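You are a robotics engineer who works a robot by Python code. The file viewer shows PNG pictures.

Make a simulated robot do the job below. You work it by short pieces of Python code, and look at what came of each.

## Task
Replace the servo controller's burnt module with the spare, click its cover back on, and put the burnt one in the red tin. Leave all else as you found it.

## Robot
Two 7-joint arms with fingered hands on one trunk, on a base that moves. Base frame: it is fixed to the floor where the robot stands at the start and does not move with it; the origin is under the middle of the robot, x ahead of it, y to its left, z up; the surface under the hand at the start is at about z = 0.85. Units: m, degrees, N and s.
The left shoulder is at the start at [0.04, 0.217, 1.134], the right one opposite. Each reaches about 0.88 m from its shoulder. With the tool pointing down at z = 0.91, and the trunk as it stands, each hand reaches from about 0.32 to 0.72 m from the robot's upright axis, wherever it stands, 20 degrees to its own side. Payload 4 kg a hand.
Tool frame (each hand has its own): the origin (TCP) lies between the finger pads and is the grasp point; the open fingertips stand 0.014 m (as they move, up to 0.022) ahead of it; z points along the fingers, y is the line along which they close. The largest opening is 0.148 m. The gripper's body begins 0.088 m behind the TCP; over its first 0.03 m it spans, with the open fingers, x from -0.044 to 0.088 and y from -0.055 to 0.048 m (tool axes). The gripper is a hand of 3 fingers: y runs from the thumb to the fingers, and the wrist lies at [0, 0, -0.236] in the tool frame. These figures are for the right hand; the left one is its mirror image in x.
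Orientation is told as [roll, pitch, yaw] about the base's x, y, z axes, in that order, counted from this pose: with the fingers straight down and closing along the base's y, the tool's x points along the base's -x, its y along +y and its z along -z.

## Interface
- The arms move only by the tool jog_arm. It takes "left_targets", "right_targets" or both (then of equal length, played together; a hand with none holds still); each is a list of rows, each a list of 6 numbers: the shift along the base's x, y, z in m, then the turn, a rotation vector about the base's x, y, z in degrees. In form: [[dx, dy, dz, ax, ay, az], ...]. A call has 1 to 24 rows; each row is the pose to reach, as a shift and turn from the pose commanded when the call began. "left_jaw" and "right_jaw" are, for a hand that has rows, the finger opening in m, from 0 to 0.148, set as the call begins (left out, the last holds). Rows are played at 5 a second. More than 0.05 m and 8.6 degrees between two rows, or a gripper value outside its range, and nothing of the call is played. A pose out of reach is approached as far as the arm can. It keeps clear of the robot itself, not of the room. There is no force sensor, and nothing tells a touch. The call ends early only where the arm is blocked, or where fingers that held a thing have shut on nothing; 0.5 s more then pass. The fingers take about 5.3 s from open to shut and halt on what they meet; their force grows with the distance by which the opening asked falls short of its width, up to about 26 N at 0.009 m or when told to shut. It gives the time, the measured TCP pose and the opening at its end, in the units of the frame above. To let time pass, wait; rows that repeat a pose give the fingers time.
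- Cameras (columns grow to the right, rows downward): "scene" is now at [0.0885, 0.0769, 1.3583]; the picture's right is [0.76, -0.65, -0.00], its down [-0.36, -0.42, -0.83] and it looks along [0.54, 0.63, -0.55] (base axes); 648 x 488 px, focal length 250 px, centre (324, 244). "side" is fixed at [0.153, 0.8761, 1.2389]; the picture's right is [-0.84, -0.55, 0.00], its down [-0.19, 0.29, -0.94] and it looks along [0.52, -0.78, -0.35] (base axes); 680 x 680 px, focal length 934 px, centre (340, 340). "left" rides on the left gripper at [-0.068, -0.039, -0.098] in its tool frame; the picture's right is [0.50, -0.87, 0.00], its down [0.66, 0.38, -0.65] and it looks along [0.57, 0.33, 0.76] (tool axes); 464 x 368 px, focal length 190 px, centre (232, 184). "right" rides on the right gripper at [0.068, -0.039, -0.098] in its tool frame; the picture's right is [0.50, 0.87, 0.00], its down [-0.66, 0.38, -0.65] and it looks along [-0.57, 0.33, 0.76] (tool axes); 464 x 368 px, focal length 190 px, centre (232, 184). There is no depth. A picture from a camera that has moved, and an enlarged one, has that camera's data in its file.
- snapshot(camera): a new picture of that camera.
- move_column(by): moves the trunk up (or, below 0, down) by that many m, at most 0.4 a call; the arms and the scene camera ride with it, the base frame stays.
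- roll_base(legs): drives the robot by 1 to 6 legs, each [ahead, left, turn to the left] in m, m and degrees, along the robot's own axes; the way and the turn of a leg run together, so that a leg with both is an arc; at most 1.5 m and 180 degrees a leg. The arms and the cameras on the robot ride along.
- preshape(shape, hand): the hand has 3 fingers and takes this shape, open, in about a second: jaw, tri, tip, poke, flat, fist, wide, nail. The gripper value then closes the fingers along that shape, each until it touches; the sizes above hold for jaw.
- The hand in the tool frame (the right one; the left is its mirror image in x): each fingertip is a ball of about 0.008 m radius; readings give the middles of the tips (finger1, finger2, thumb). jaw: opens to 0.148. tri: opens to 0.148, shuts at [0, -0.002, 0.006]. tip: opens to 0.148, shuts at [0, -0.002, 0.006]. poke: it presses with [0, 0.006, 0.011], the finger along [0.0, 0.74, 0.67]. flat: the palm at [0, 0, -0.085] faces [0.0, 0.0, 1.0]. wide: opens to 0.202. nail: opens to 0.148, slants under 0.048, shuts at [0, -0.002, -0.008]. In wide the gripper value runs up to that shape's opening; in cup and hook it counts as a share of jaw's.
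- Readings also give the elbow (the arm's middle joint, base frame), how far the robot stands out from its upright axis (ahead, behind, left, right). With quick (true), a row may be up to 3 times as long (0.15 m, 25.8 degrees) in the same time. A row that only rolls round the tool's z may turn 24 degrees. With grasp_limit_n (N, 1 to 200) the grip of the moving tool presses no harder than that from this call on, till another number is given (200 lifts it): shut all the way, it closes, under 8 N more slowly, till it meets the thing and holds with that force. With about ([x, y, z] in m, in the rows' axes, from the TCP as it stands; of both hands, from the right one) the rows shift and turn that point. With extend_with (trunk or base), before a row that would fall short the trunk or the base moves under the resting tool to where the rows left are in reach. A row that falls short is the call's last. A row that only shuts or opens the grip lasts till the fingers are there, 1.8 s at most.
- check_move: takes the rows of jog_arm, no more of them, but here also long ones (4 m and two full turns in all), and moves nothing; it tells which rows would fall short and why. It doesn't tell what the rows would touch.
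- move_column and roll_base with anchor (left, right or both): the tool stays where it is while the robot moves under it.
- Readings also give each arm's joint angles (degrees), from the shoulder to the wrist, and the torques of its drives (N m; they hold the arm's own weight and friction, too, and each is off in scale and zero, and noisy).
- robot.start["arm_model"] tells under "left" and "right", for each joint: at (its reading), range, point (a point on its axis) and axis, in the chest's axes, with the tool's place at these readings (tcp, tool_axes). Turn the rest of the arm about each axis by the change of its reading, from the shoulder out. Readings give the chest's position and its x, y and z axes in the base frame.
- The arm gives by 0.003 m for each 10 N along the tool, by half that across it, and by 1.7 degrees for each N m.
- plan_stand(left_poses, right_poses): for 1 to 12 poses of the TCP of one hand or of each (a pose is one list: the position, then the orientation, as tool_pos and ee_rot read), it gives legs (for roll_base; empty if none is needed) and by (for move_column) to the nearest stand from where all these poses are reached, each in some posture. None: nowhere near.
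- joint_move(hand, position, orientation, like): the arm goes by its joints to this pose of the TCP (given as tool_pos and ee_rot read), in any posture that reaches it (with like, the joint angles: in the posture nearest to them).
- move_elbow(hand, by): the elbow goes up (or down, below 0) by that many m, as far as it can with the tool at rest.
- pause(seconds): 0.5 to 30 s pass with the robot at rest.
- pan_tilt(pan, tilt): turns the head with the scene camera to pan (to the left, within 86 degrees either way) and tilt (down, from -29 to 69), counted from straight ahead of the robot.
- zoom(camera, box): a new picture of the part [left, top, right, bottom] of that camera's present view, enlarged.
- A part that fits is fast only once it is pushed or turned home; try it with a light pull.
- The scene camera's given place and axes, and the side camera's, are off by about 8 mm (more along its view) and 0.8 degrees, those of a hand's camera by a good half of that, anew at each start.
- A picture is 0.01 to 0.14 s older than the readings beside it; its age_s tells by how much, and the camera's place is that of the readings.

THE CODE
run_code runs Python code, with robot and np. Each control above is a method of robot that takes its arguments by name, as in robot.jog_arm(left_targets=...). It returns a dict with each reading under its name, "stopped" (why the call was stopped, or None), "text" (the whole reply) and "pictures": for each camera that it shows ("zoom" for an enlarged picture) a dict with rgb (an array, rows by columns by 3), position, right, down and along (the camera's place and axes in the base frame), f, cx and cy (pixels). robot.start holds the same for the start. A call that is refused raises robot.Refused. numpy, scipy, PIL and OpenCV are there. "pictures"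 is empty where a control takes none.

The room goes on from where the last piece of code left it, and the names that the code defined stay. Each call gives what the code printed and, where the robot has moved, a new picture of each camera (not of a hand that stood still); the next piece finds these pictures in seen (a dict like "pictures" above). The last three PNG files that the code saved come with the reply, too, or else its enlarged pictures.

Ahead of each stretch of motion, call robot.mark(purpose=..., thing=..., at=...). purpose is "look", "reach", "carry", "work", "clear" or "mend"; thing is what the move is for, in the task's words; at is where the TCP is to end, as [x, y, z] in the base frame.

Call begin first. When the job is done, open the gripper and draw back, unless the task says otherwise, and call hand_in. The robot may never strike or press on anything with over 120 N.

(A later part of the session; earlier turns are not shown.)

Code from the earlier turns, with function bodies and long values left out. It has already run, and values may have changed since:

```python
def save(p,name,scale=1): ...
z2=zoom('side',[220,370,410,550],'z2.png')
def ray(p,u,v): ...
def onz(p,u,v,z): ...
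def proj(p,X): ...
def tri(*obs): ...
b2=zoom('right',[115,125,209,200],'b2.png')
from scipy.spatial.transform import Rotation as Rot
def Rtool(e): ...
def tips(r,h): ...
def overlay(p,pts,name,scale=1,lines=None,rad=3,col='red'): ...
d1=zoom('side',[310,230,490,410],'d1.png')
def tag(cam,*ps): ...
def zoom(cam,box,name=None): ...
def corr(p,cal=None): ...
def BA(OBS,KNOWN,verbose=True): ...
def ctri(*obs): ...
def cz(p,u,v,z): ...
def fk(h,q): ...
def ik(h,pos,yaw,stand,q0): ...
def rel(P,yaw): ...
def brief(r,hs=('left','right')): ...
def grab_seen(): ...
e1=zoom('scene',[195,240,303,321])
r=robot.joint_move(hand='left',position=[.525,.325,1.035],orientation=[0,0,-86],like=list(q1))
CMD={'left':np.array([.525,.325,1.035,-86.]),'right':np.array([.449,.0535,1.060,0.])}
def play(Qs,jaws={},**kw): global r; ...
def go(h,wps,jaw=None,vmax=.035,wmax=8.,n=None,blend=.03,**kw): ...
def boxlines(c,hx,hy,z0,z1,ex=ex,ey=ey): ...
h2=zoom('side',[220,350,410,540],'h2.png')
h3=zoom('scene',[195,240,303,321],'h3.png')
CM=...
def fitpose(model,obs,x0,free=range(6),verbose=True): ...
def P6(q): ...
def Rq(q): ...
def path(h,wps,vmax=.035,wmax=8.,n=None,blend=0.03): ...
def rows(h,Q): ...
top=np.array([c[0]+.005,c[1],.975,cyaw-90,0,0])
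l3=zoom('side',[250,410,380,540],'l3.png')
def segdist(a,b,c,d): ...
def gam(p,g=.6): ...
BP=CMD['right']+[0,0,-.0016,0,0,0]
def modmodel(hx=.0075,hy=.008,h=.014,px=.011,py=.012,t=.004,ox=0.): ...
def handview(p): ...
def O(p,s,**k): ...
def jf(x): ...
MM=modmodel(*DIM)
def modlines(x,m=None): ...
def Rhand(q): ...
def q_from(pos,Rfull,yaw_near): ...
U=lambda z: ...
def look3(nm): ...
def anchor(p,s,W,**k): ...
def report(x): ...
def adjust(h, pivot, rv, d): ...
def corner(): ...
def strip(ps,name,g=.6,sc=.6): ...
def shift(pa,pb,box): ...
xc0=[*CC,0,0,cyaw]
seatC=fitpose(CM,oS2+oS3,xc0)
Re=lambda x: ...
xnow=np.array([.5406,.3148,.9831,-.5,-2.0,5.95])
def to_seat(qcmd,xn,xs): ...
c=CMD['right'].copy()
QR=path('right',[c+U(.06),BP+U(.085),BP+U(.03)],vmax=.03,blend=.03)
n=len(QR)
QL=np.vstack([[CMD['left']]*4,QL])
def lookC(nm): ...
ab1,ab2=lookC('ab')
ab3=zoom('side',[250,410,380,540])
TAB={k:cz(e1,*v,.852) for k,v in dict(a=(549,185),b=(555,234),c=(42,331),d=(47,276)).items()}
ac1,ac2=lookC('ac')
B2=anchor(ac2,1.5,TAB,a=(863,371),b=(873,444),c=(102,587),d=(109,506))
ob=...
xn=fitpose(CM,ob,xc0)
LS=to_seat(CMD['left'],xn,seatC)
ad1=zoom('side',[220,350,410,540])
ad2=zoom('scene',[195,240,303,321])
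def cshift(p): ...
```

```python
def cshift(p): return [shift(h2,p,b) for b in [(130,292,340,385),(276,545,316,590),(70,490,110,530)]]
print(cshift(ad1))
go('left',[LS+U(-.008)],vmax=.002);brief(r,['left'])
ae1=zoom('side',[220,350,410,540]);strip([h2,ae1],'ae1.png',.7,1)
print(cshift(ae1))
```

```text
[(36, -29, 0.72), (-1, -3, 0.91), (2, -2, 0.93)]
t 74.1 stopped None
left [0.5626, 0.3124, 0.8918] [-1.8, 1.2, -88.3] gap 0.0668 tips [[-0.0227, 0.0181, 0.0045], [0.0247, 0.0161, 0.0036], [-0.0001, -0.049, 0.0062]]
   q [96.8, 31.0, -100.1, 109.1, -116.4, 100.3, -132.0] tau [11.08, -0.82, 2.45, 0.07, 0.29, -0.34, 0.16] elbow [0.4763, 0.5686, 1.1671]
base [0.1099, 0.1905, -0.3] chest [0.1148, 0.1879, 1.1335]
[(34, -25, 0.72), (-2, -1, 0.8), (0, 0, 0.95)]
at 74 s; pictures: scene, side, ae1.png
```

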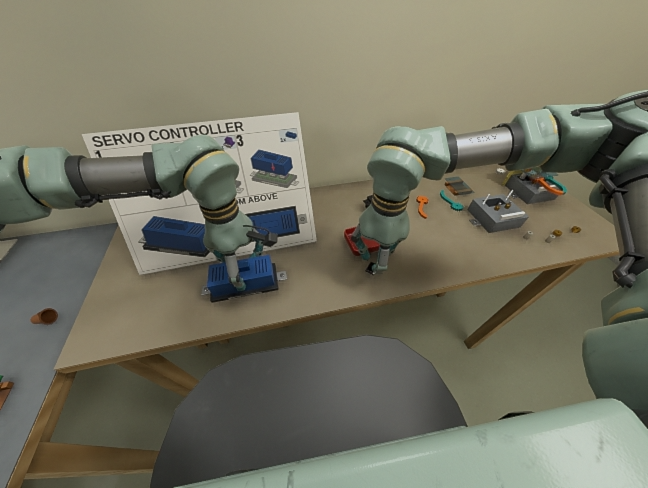

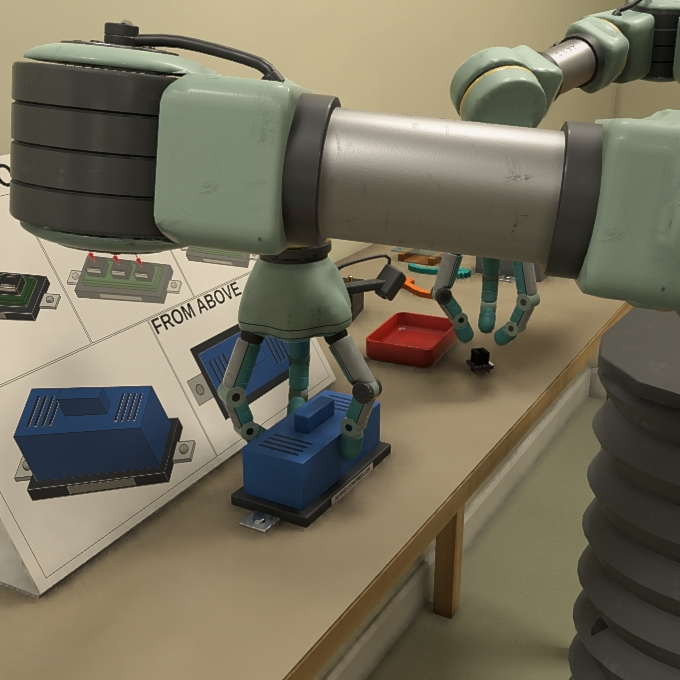

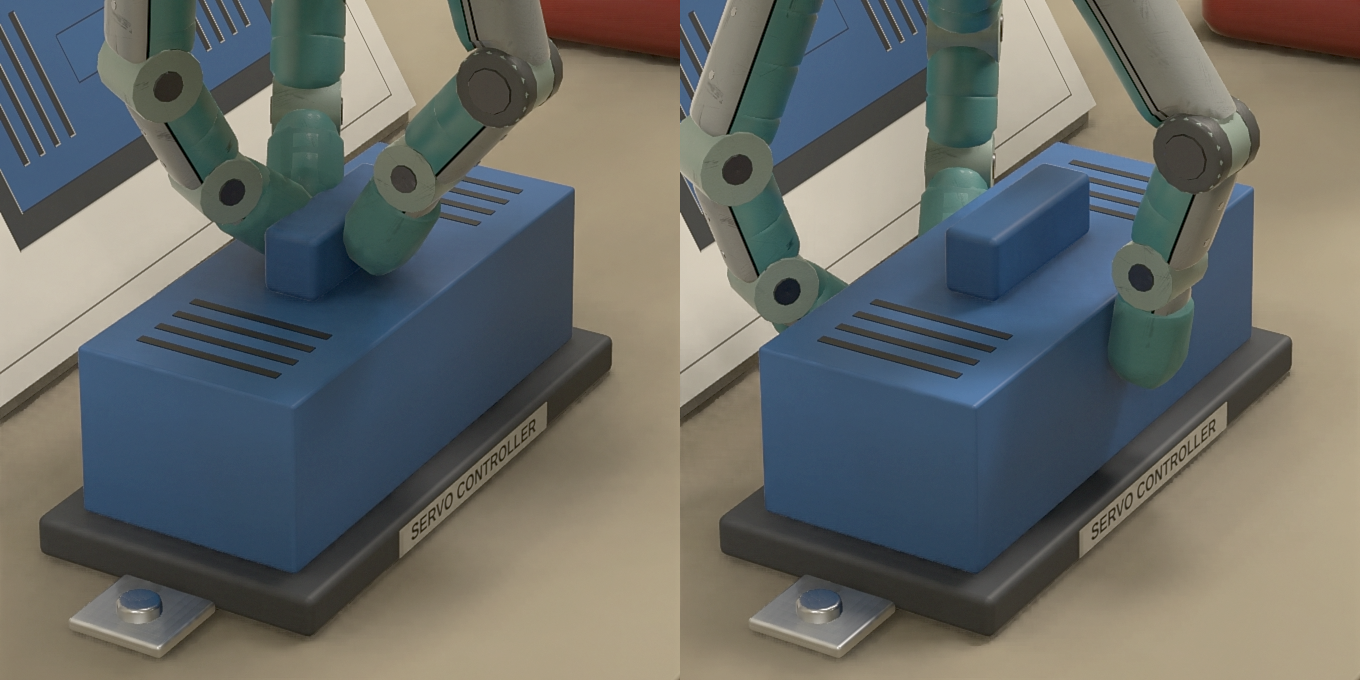

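```python
def cz_(): return [zoom('side',b) for b in ([285,490,325,530],[360,425,400,465])]
w0=cz_()
go('left',[LS+U(.001)],n=5);brief(r,['left'])
w1=cz_()
strip([w0[0],w1[0],w0[1],w1[1]],'af.png',.6,.5)
af1=zoom('side',[220,350,410,540]);strip([h2,af1],'af1.png',.7,1)
print(shift(ae1,af1,(130,292,340,385)),shift(w0[0],w1[0],(200,200,450,400)),shift(w0[1],w1[1],(250,200,400,400)))
```

```text
t 75.3 stopped None
left [0.5621, 0.311, 0.893] [-1.6, 1.3, -88.4] gap 0.0666 tips [[-0.024, 0.0181, 0.0038], [0.0258, 0.0156, 0.0034], [-0.0001, -0.049, 0.0062]]
   q [97.1, 31.0, -100.1, 109.5, -116.3, 100.4, -131.7] tau [17.33, -0.09, 5.95, 0.02, 0.61, 0.32, 0.1] elbow [0.4782, 0.5679, 1.1692]
base [0.1099, 0.1905, -0.3] chest [0.115, 0.1889, 1.1322]
(0, 0, 0.99) (0, 0, 1.0) (0, 0, 1.0)
at 75 s; pictures: scene, side, af.png, af1.png
```

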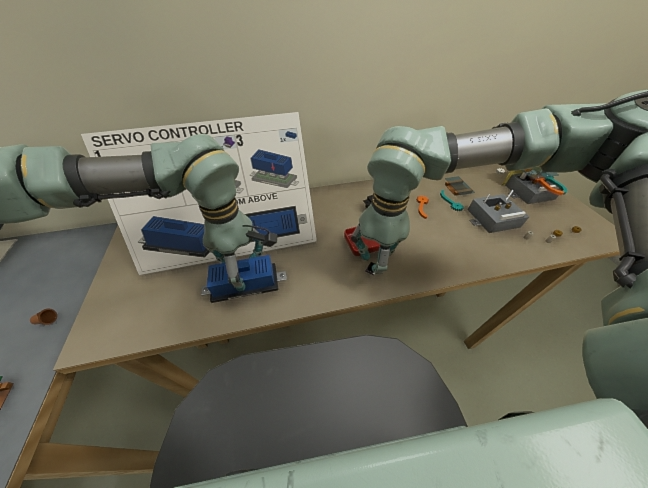

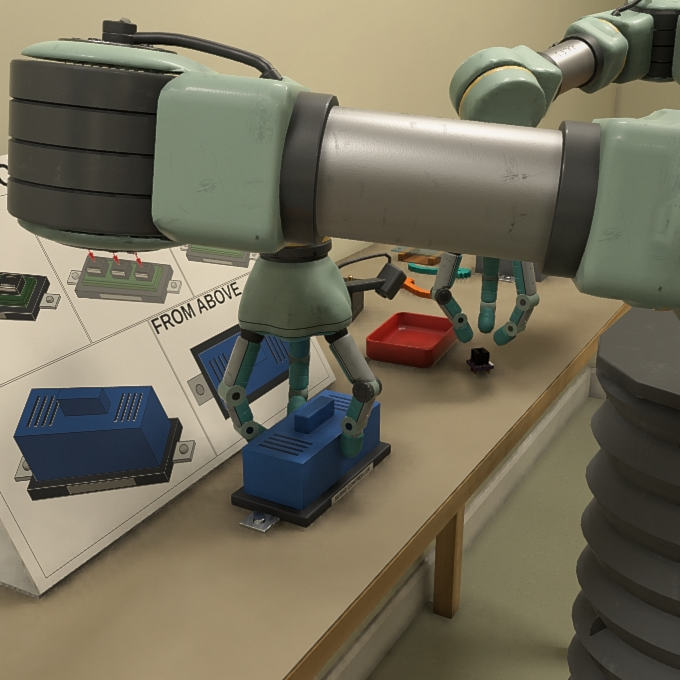

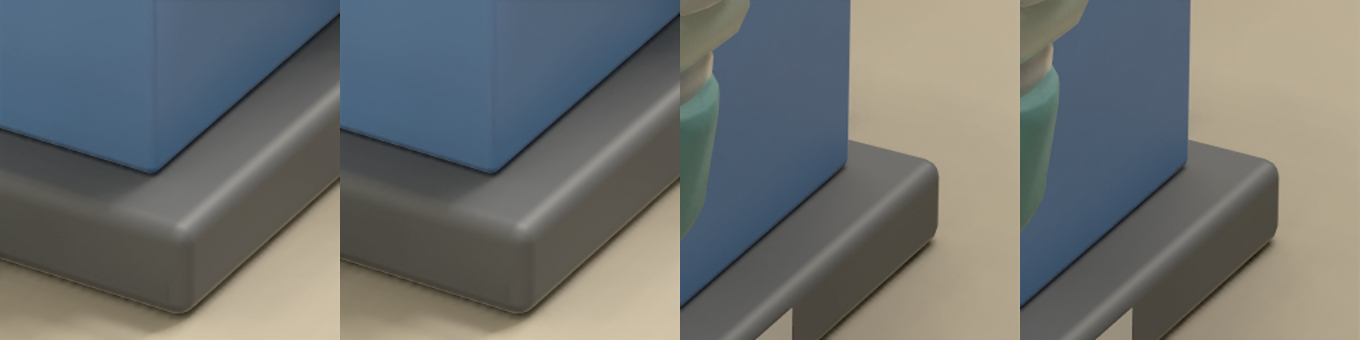

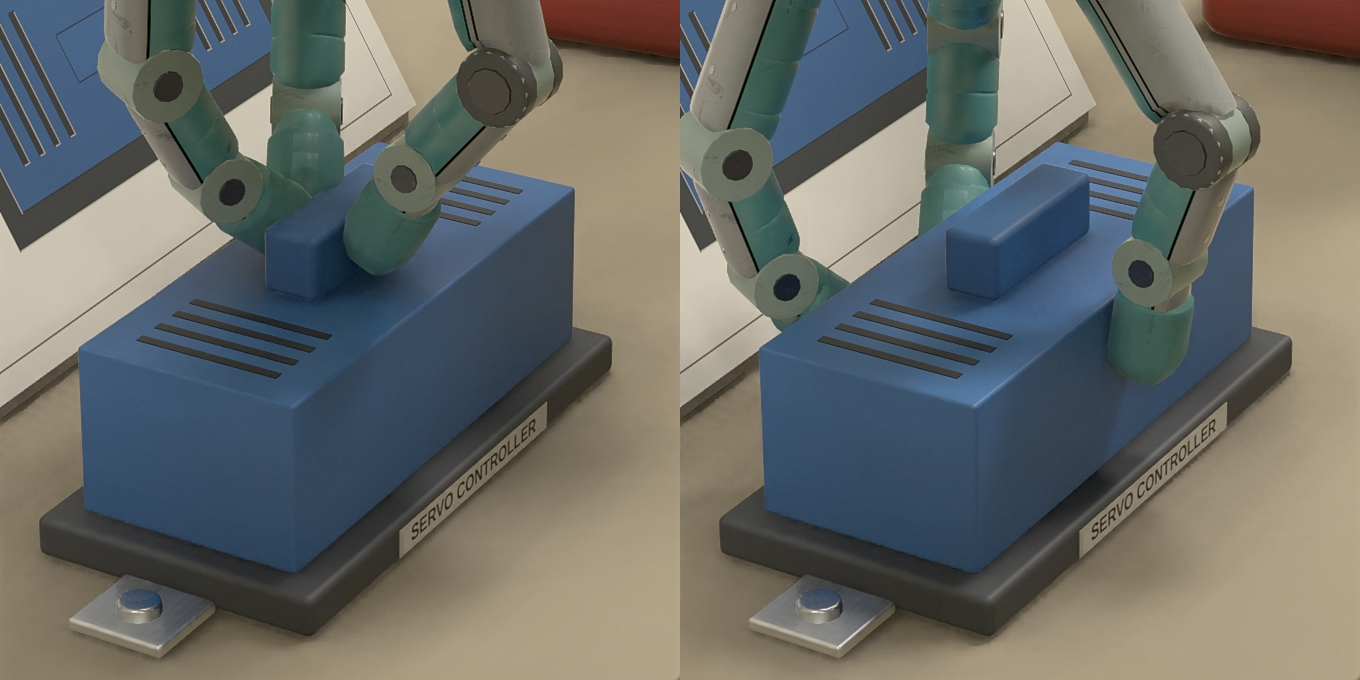

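```python
go('left',[LS+U(.0026)],n=2);brief(r,['left'])
w2=cz_()
ag1=zoom('side',[220,350,410,540])
print(shift(ae1,ag1,(130,292,340,385)),shift(w0[0],w2[0],(200,200,450,400)),shift(w0[1],w2[1],(250,200,400,400)))
strip([w0[0],w2[0],w0[1],w2[1]],'ag.png',.6,.5)
ag2=zoom('right',[165,85,315,204]);save(gam(ag2,.5),'ag2.png',2)
ag3=robot.snapshot(camera='right')['pictures']['right'];ag3['cam']='right';save(ag3,'ag3.png',2)
```

```text
t 76.0 stopped None
left [0.562, 0.3111, 0.8934] [-1.6, 1.4, -88.1] gap 0.0663 tips [[-0.024, 0.0181, 0.0038], [0.0262, 0.0178, 0.0038], [-0.0001, -0.049, 0.0062]]
   q [97.2, 31.1, -100.1, 109.8, -116.4, 100.4, -131.4] tau [18.63, 0.21, 6.73, 0.16, 0.86, 0.61, 0.1] elbow [0.4761, 0.5698, 1.1697]
base [0.1099, 0.1905, -0.3] chest [0.1155, 0.1889, 1.1323]
(0, 0, 0.99) (0, 0, 1.0) (0, 0, 1.0)
at 76 s; pictures: scene, side, ag.png, ag2.png, ag3.png
```

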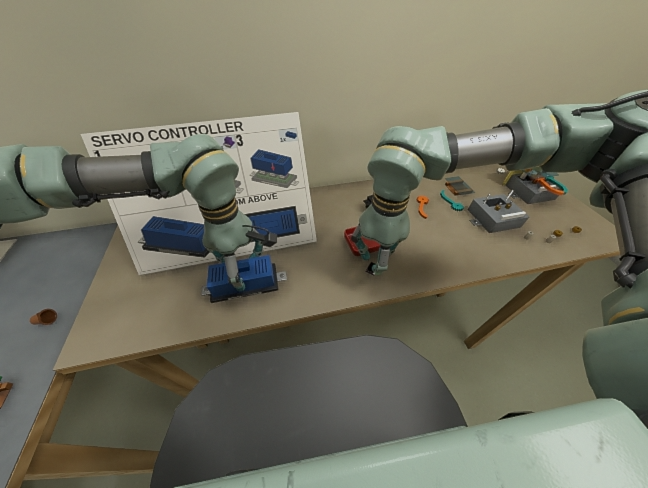

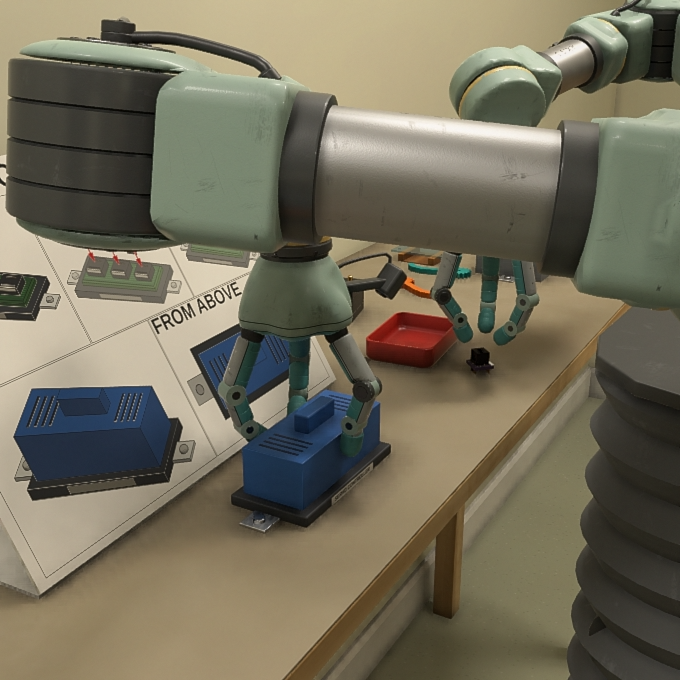

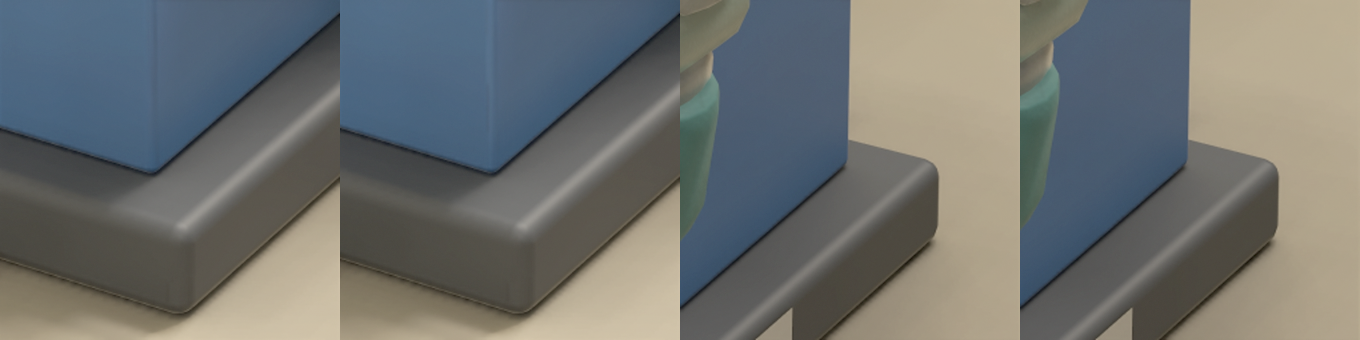

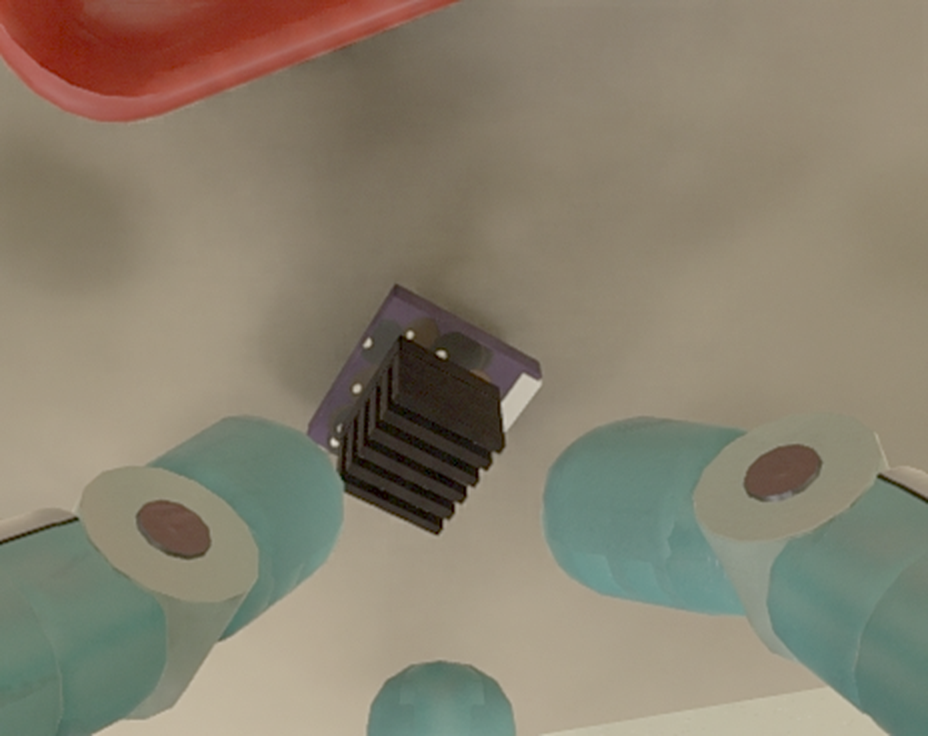

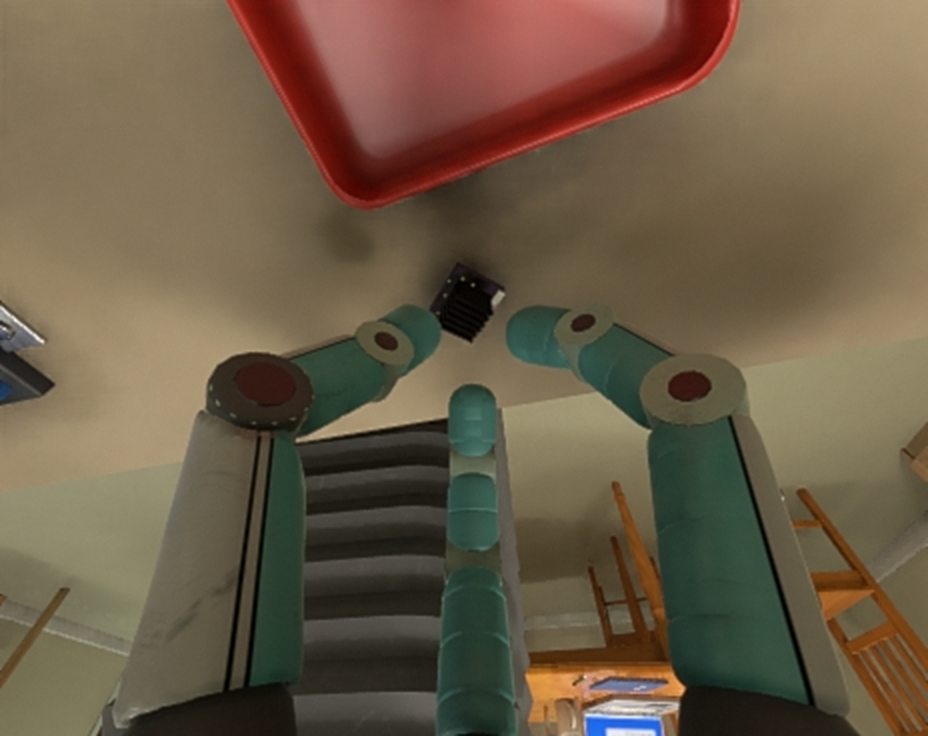

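```python
xb_=fitpose(MM,O(handview(ag2),2,hBR=(399,389),hFR=(506,447),hFL=(439,535),pBR=(394,297),pFR=(543,380),pBL=(307,436),bBR=(395,284),bFR=(540,362)),[0,0,-.03,0,0,0],free=[0,1,2,5])
GB2=CMD['right']+np.r_[Rhand(CMD['right']).apply(xb_[:3]-[.0028,.0007,-.0015]),0,0,0];print(GB2,BP)
robot.mark(purpose='clear',thing="servo controller's cover",at=[.50,.44,1.02])
play({'left':np.array([LS+U(.0005)])},{'left':.104});brief(r,['left'])
if r['left_finger_gap']>.095:
    robot.mark(purpose='reach',thing='burnt module',at=list(map(float,GB2[:3])))
    QL=path('left',[LS+U(.085),[.50,.44,1.02,-80,0,0]],vmax=.025,blend=.03)
    QR=path('right',[GB2+U(.018),GB2],n=len(QL),blend=.005)
    play({'left':QL,'right':QR},{'right':.036});brief(r)
    ah1=zoom('right',[165,100,315,219]);overlay(corr(handview(gam(ah1,.6))),[],'ah1.png',2,modlines([.0028,.0007,-.0015,0,0,-.5]))
    ah2=zoom('side',[220,370,410,550]);strip([z2,ah2],'ah2.png',.7,1)
```

```text
fit [ 0.0015  0.0004 -0.0289  0.      0.     -0.5643] res mm [-0.1  0.  -0.  -0.2 -0.2 -0.1  0.2  0.   0.  -0.2 -0.   0.2  0.1 -0.1
  0.1  0.2]
[  0.5293   0.0188   0.8745 140.       0.       0.    ] [  0.53     0.02     0.8719 140.       0.       0.    ]
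t 76.9 stopped None
left [0.5622, 0.3119, 0.8948] [-1.6, 1.5, -88.1] gap 0.0796 tips [[-0.0328, 0.0229, 0.0048], [0.0342, 0.0219, 0.0047], [0.0001, -0.0561, 0.006]]
   q [97.2, 31.1, -100.2, 109.8, -116.4, 100.4, -131.4] tau [16.9, -0.7, 6.05, -0.64, 0.34, 0.15, 0.07] elbow [0.4761, 0.5698, 1.1697]
base [0.1099, 0.1905, -0.3] chest [0.1147, 0.1889, 1.1323]
at 77 s; pictures: scene, left, side
```

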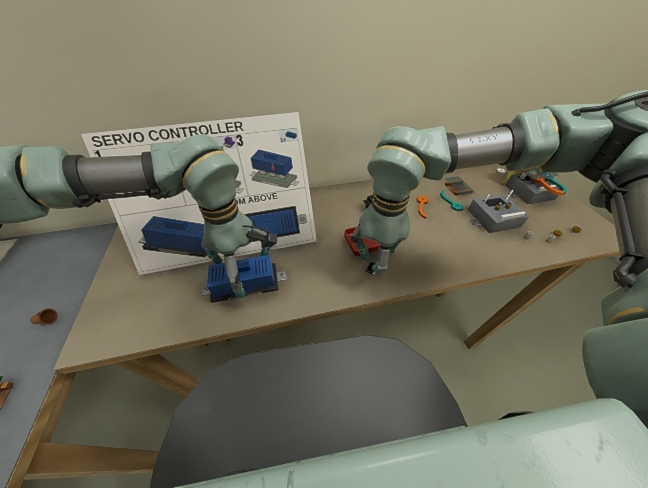

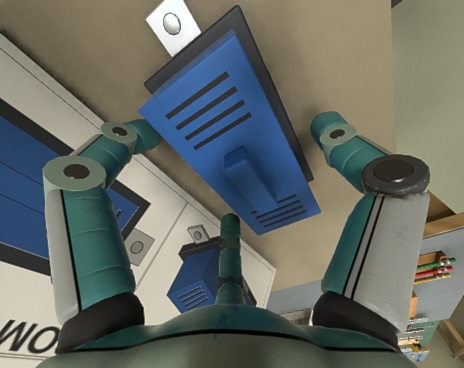

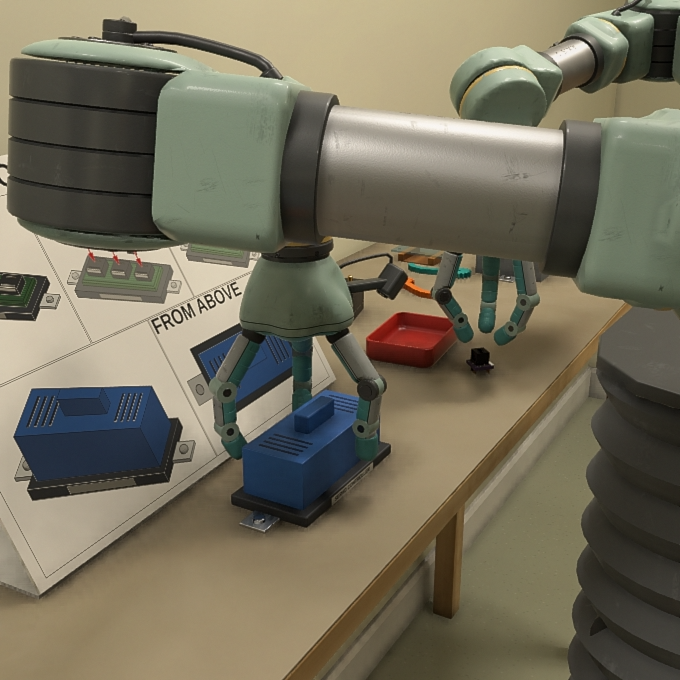

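```python
GB2=GB2+U(-.0007)
robot.mark(purpose='reach',thing='burnt module',at=list(map(float,GB2[:3])))
QL=path('left',[LS+U(.085),[.54,.46,1.03,-80,0,0]],vmax=.025,blend=.03)
QR=path('right',[GB2+U(.018),GB2],n=len(QL),blend=.005)
play({'left':QL,'right':QR},{'right':.036});brief(r)
ah1=zoom('right',[165,100,315,219]);overlay(corr(handview(gam(ah1,.6))),[],'ah1.png',2,modlines([.0028,.0007,-.0015,0,0,-.5]))
ah2=zoom('side',[220,370,410,550]);strip([z2,ah2],'ah2.png',.7,1)
print([cz(d1,*uv,.874) for uv in [(205,412),(465,455),(570,338),(335,307)]],[cz(b2,*uv,.874) for uv in [(72,88),(392,182),(348,332),(65,257)]])
```

```text
t 80.9 stopped None
left [0.5408, 0.4598, 1.0301] [-0.3, 0.0, -79.7] gap 0.1057 tips [[-0.0522, 0.0302, 0.0058], [0.0525, 0.0296, 0.0058], [0.0001, -0.0601, 0.005]]
   q [117.8, 53.0, -101.8, 112.7, -108.7, 114.6, -149.1] tau [13.52, -4.34, 6.09, -1.88, 0.3, -0.01, 0.08] elbow [0.3697, 0.6834, 1.24]
right [0.5293, 0.0186, 0.8731] [0.3, 0.1, 139.7] gap 0.0353 tips [[0.0222, 0.0129, 0.0058], [-0.0218, 0.0133, 0.0063], [0.0, -0.0255, 0.0057]]
   q [99.4, 40.3, -106.9, 120.5, -116.9, 92.3, 1.9] tau [14.66, -0.15, 6.41, -0.36, -0.24, 0.0, -0.12] elbow [0.4463, -0.243, 1.1751]
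base [0.1099, 0.1905, -0.3] chest [0.1144, 0.191, 1.1323]
[array([0.6565, 0.0597, 0.874 ]), array([0.5761, 0.0493, 0.874 ]), array([ 0.5965, -0.058 ,  0.874 ]), array([ 0.6727, -0.0443,  0.874 ])] [array([ 0.596 , -0.0544,  0.874 ]), array([0.5775, 0.0526, 0.874 ]), array([0.6559, 0.066 , 0.874 ]), array([ 0.673 , -0.0426,  0.874 ])]
at 81 s; pictures: scene, right, left, side, ah1.png, ah2.png
```

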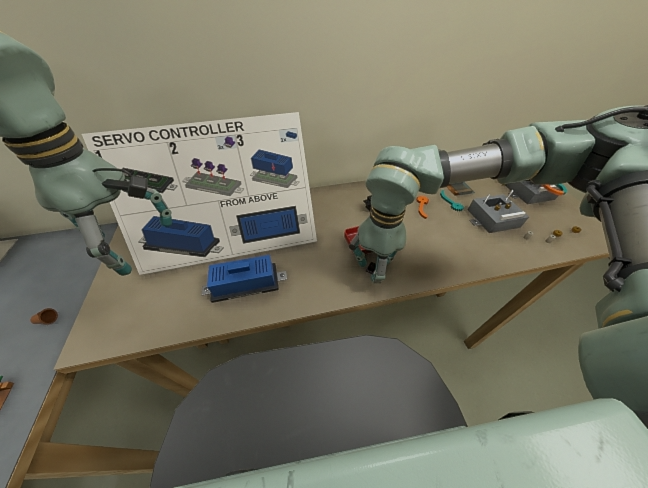

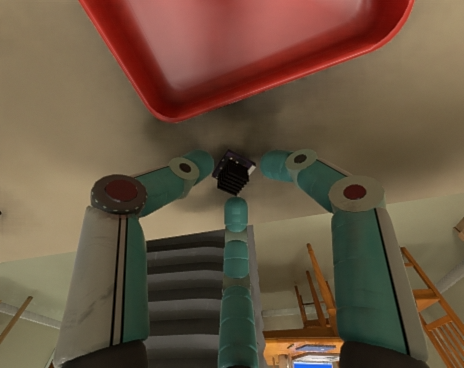

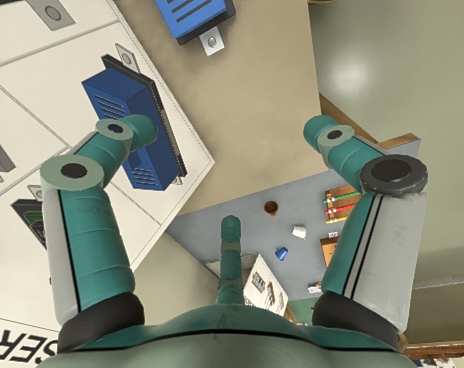

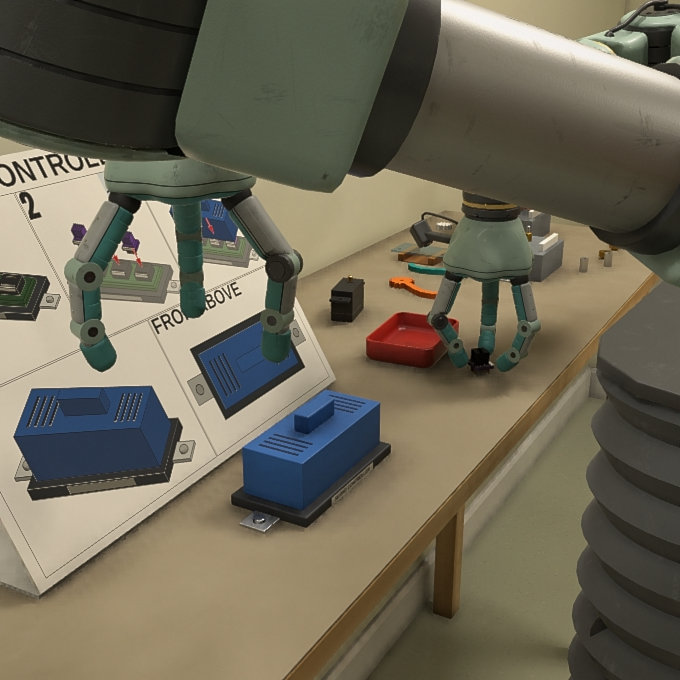

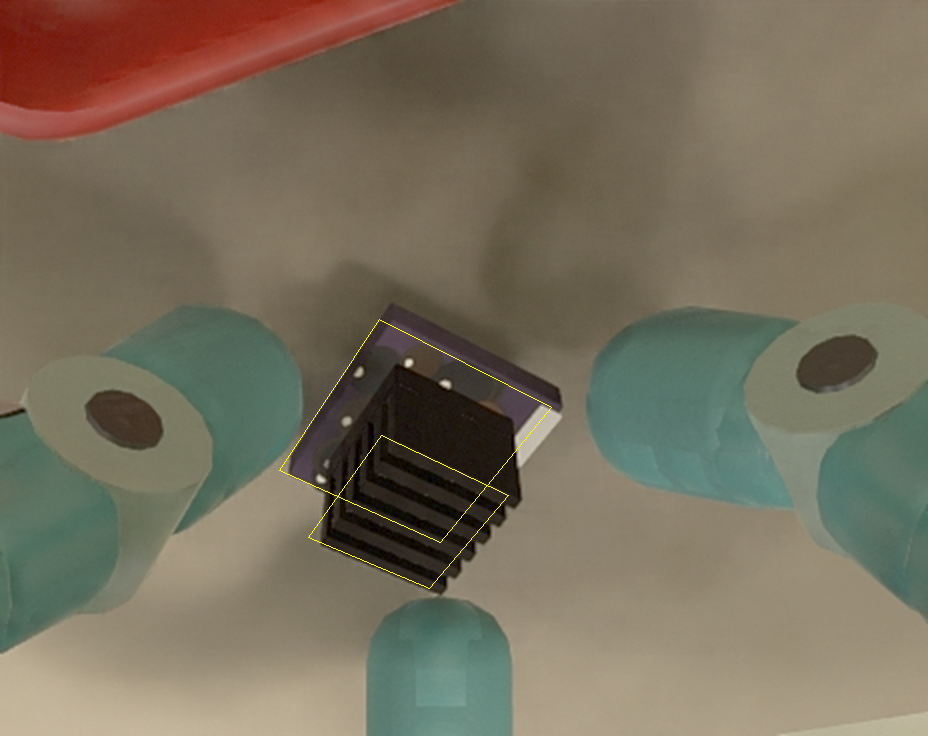

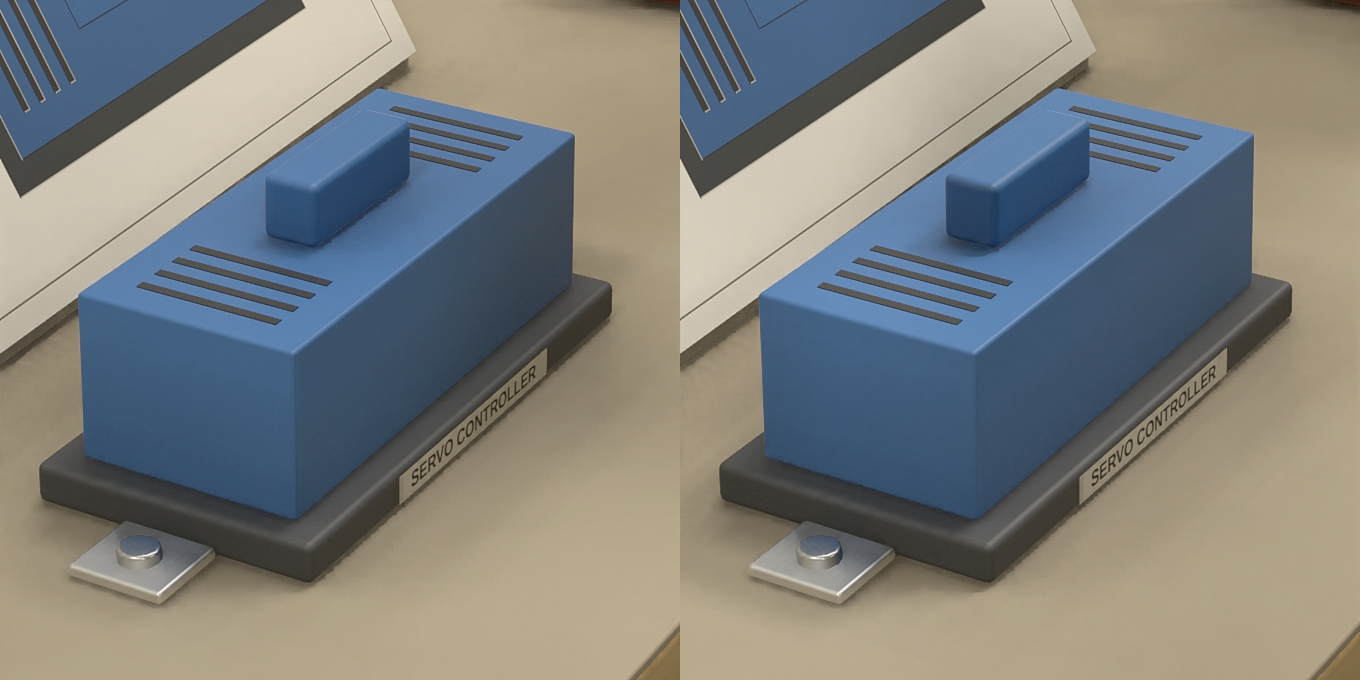

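```python
go('right',[CMD['right']],jaw=0.0,n=1,grasp_limit_n=9);brief(r,['right'])
ai0=zoom('right',[165,100,315,219]);overlay(corr(handview(gam(ai0,.6))),[],'ai0.png',2,modlines([.0016,.0006,-.0015,0,0,-.5]))
TIN=np.array([.627,-.001,CMD['right'][2]+.002,133,0,0])
if .012<r['right_finger_gap']<.021:
    robot.mark(purpose='carry',thing='burnt module',at=list(map(float,TIN[:3])))
    c=CMD['right'].copy()
    go('right',[c+U(.052),TIN+U(.05),TIN+U(.02)],vmax=.02,blend=.02);brief(r,['right'])
    ai1=zoom('side',[355,270,475,390]);save(gam(ai1,.7),'ai1.png')
    ai2=zoom('scene',[330,205,410,265]);save(gam(ai2,.7),'ai2.png',1.5)
```

```text
t 82.8 stopped None
right [0.5293, 0.0186, 0.8735] [0.4, 0.0, 139.7] gap 0.0134 tips [[0.0165, 0.0089, 0.0055], [-0.0143, 0.009, 0.0074], [-0.0002, -0.0119, 0.0055]]
   q [99.4, 40.3, -106.9, 120.5, -116.9, 92.4, 1.9] tau [14.19, -0.2, 5.68, -0.44, -0.21, -0.08, -0.07] elbow [0.4463, -0.243, 1.1751]
base [0.1099, 0.1905, -0.3] chest [0.1143, 0.1911, 1.1323]
t 85.4 stopped None
right [0.6267, -0.001, 0.8948] [0.3, 0.2, 132.9] gap 0.0132 tips [[0.0163, 0.0086, 0.0073], [-0.0143, 0.009, 0.0074], [-0.0002, -0.0119, 0.0055]]
   q [101.0, 36.4, -106.7, 97.9, -111.2, 94.6, -11.9] tau [16.25, 0.33, 6.41, -0.71, -0.27, -0.1, -0.06] elbow [0.4563, -0.2225, 1.1853]
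base [0.1099, 0.1905, -0.3] chest [0.1147, 0.191, 1.1323]
at 85 s; pictures: scene, right, side, ai0.png, ai1.png, ai2.png
```

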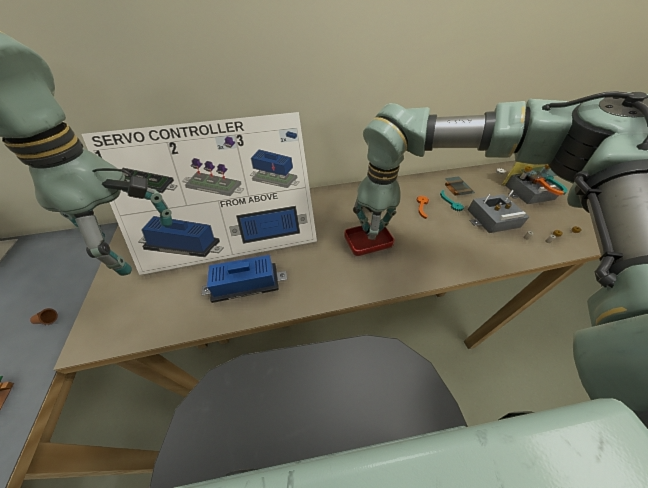

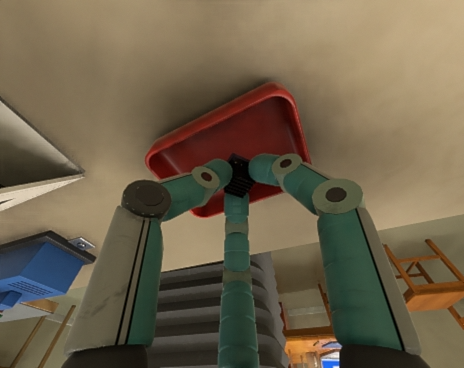

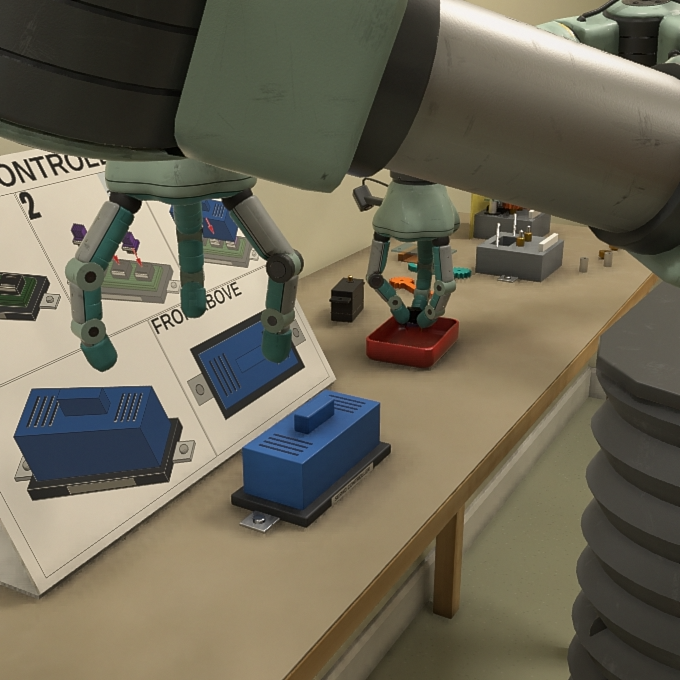

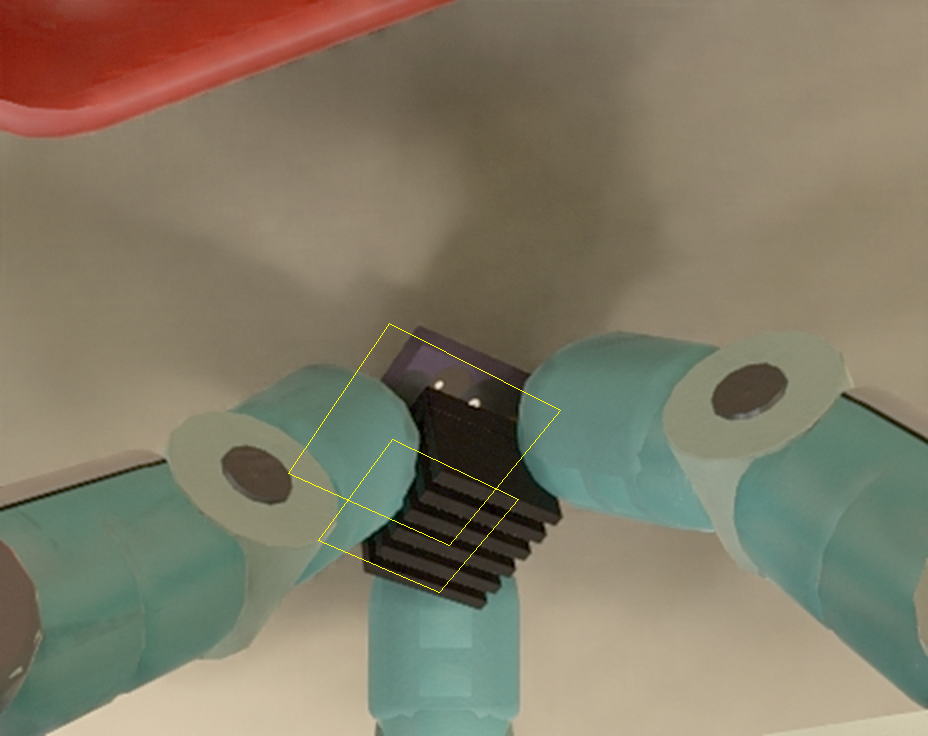

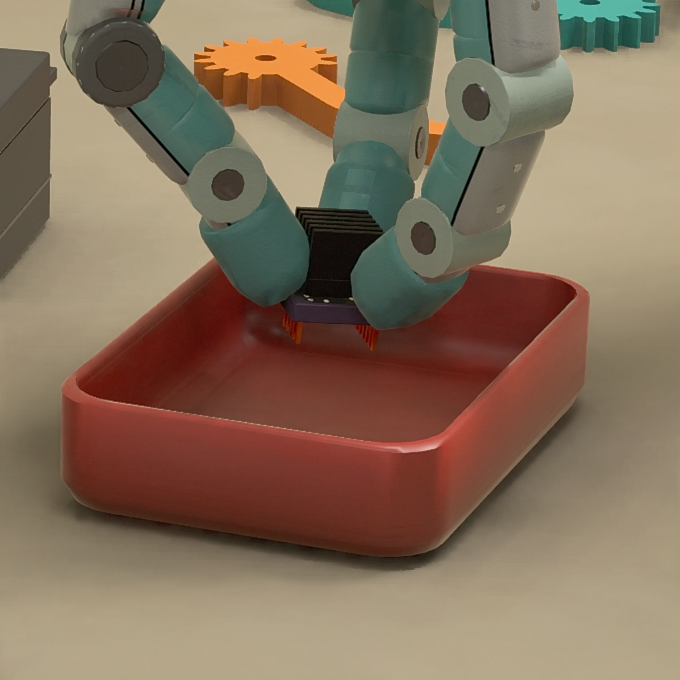

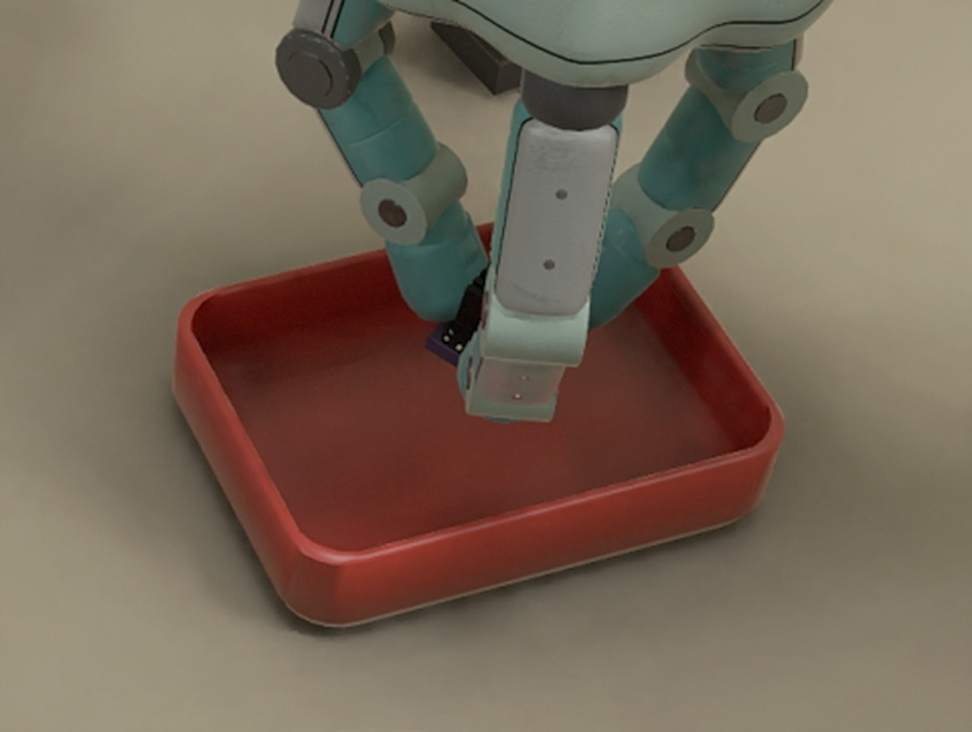

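```python
go('right',[TIN+[-.001,0,0.0003,0,0,0]],vmax=.007);brief(r,['right']);print(CMD['right'])
aj1=zoom('side',[355,270,475,390]);save(gam(aj1,.7),'aj1.png')
aj2=zoom('right',[165,100,315,219]);save(gam(aj2,.6),'aj2.png',2)
```

```text
t 86.7 stopped None
right [0.6254, -0.0008, 0.8779] [0.3, 0.2, 132.8] gap 0.0132 tips [[0.0163, 0.0086, 0.0073], [-0.0143, 0.009, 0.0074], [-0.0002, -0.0119, 0.0055]]
   q [98.9, 36.4, -107.0, 97.9, -112.4, 92.8, -10.7] tau [15.19, 0.0, 5.69, -0.5, -0.31, -0.15, -0.08] elbow [0.4593, -0.22, 1.1725]
base [0.1099, 0.1905, -0.3] chest [0.1145, 0.1911, 1.1323]
[  0.626   -0.001    0.8761 133.       0.       0.    ]
at 87 s; pictures: scene, right, side, aj1.png, aj2.png
```

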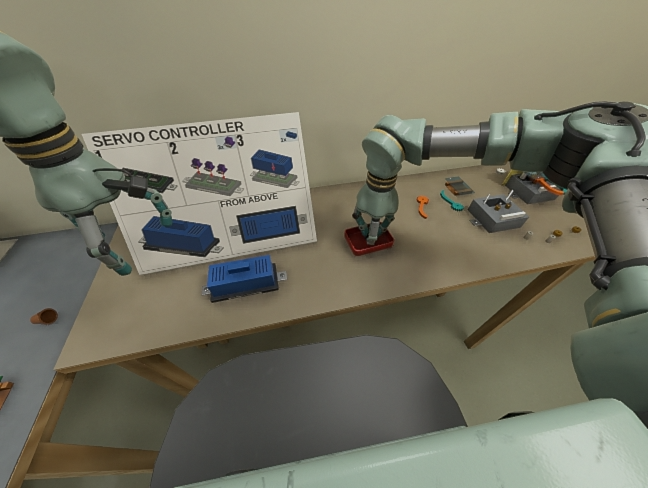

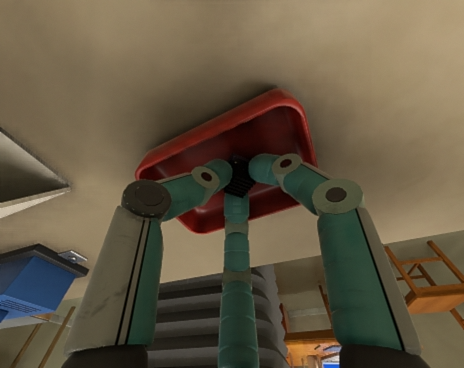

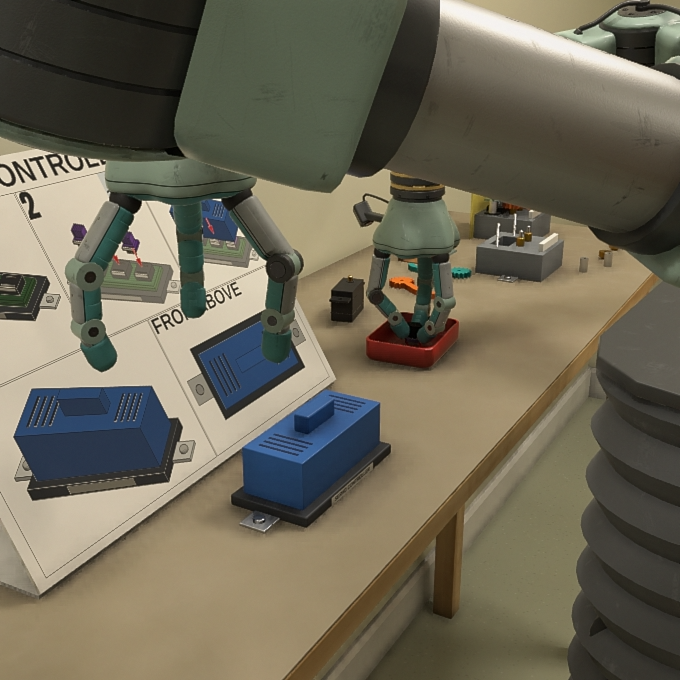

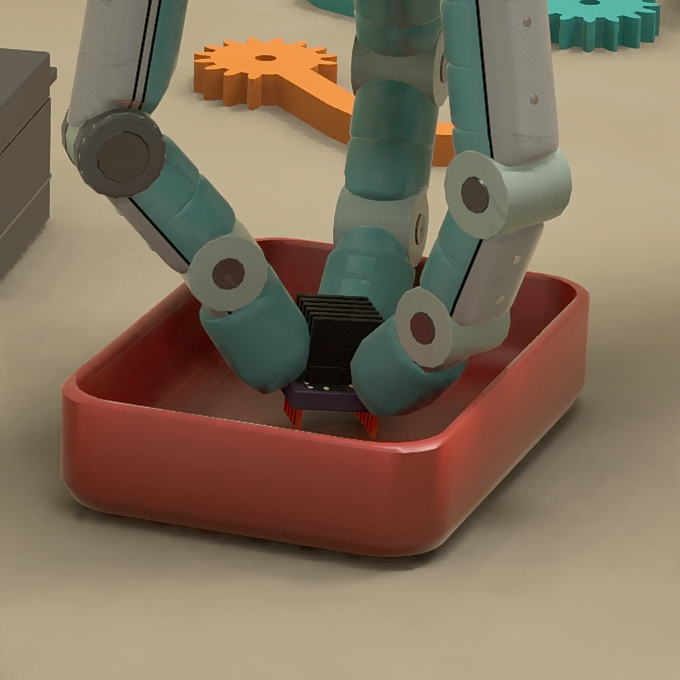

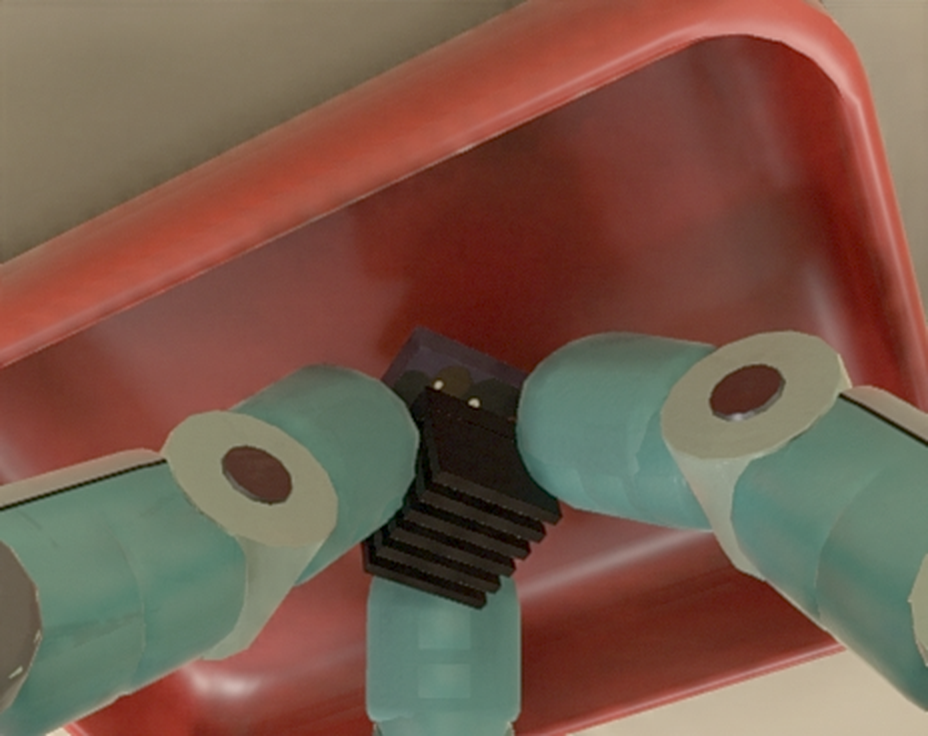

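```python
END=np.array([.53,-.08,1.03,125,0,0])
robot.mark(purpose='clear',thing='burnt module',at=list(map(float,END[:3])))
c=CMD['right'].copy()
go('right',[c+U(.001)],n=1,jaw=.029);brief(r,['right'])
if r['right_finger_gap']>.025:
    go('right',[c+U(.05)],vmax=.018);brief(r,['right'])
    go('right',[END],vmax=.028,jaw=.10);brief(r)
ak1=zoom('side',[355,270,475,390]);save(gam(ak1,.7),'ak1.png')
ak2=zoom('scene',[190,170,410,335]);save(gam(ak2,.8),'ak2.png',1.5)
ak3=zoom('side',[220,370,410,550]);strip([z2,ak3],'ak3.png',.7,1)
```

```text
t 87.6 stopped None
right [0.624, -0.0017, 0.8755] [0.3, 0.1, 132.9] gap 0.0308 tips [[0.019, 0.0107, 0.0062], [-0.0202, 0.011, 0.0066], [-0.0001, -0.0225, 0.0062]]
   q [98.9, 36.5, -107.0, 98.0, -112.4, 92.8, -10.7] tau [17.22, 0.74, 6.53, -0.75, -0.19, -0.04, -0.09] elbow [0.4594, -0.2213, 1.1734]
base [0.1099, 0.1905, -0.3] chest [0.1147, 0.191, 1.1323]
t 89.3 stopped None
right [0.6264, -0.0016, 0.9263] [0.3, 0.1, 132.9] gap 0.0295 tips [[0.0203, 0.0119, 0.006], [-0.0189, 0.0107, 0.0052], [-0.0001, -0.0225, 0.0062]]
   q [104.3, 36.5, -106.1, 97.8, -109.6, 97.6, -13.8] tau [17.05, 0.26, 6.24, -1.66, -0.21, 0.03, -0.11] elbow [0.4543, -0.2241, 1.2012]
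base [0.1099, 0.1905, -0.3] chest [0.1147, 0.191, 1.1323]
t 91.4 stopped None
left [0.542, 0.4593, 1.0301] [-0.3, 0.0, -79.7] gap 0.1057 tips [[-0.0522, 0.0302, 0.0058], [0.0525, 0.0296, 0.0058], [0.0001, -0.0601, 0.005]]
   q [117.8, 52.9, -101.9, 112.6, -108.7, 114.5, -149.1] tau [13.79, -4.24, 5.86, -2.13, 0.27, 0.09, 0.06] elbow [0.3697, 0.6834, 1.24]
right [0.53, -0.0809, 1.029] [0.0, -0.1, 125.1] gap 0.0984 tips [[0.0497, 0.0286, 0.0068], [-0.0496, 0.029, 0.0062], [-0.0002, -0.0583, 0.0062]]
   q [120.8, 54.0, -105.2, 115.1, -106.1, 111.7, -12.5] tau [12.7, -2.99, 5.83, -1.96, -0.14, 0.04, -0.11] elbow [0.3599, -0.305, 1.2504]
base [0.1099, 0.1905, -0.3] chest [0.1141, 0.1905, 1.1323]
at 91 s; pictures: scene, right, side, ak1.png, ak2.png, ak3.png
```

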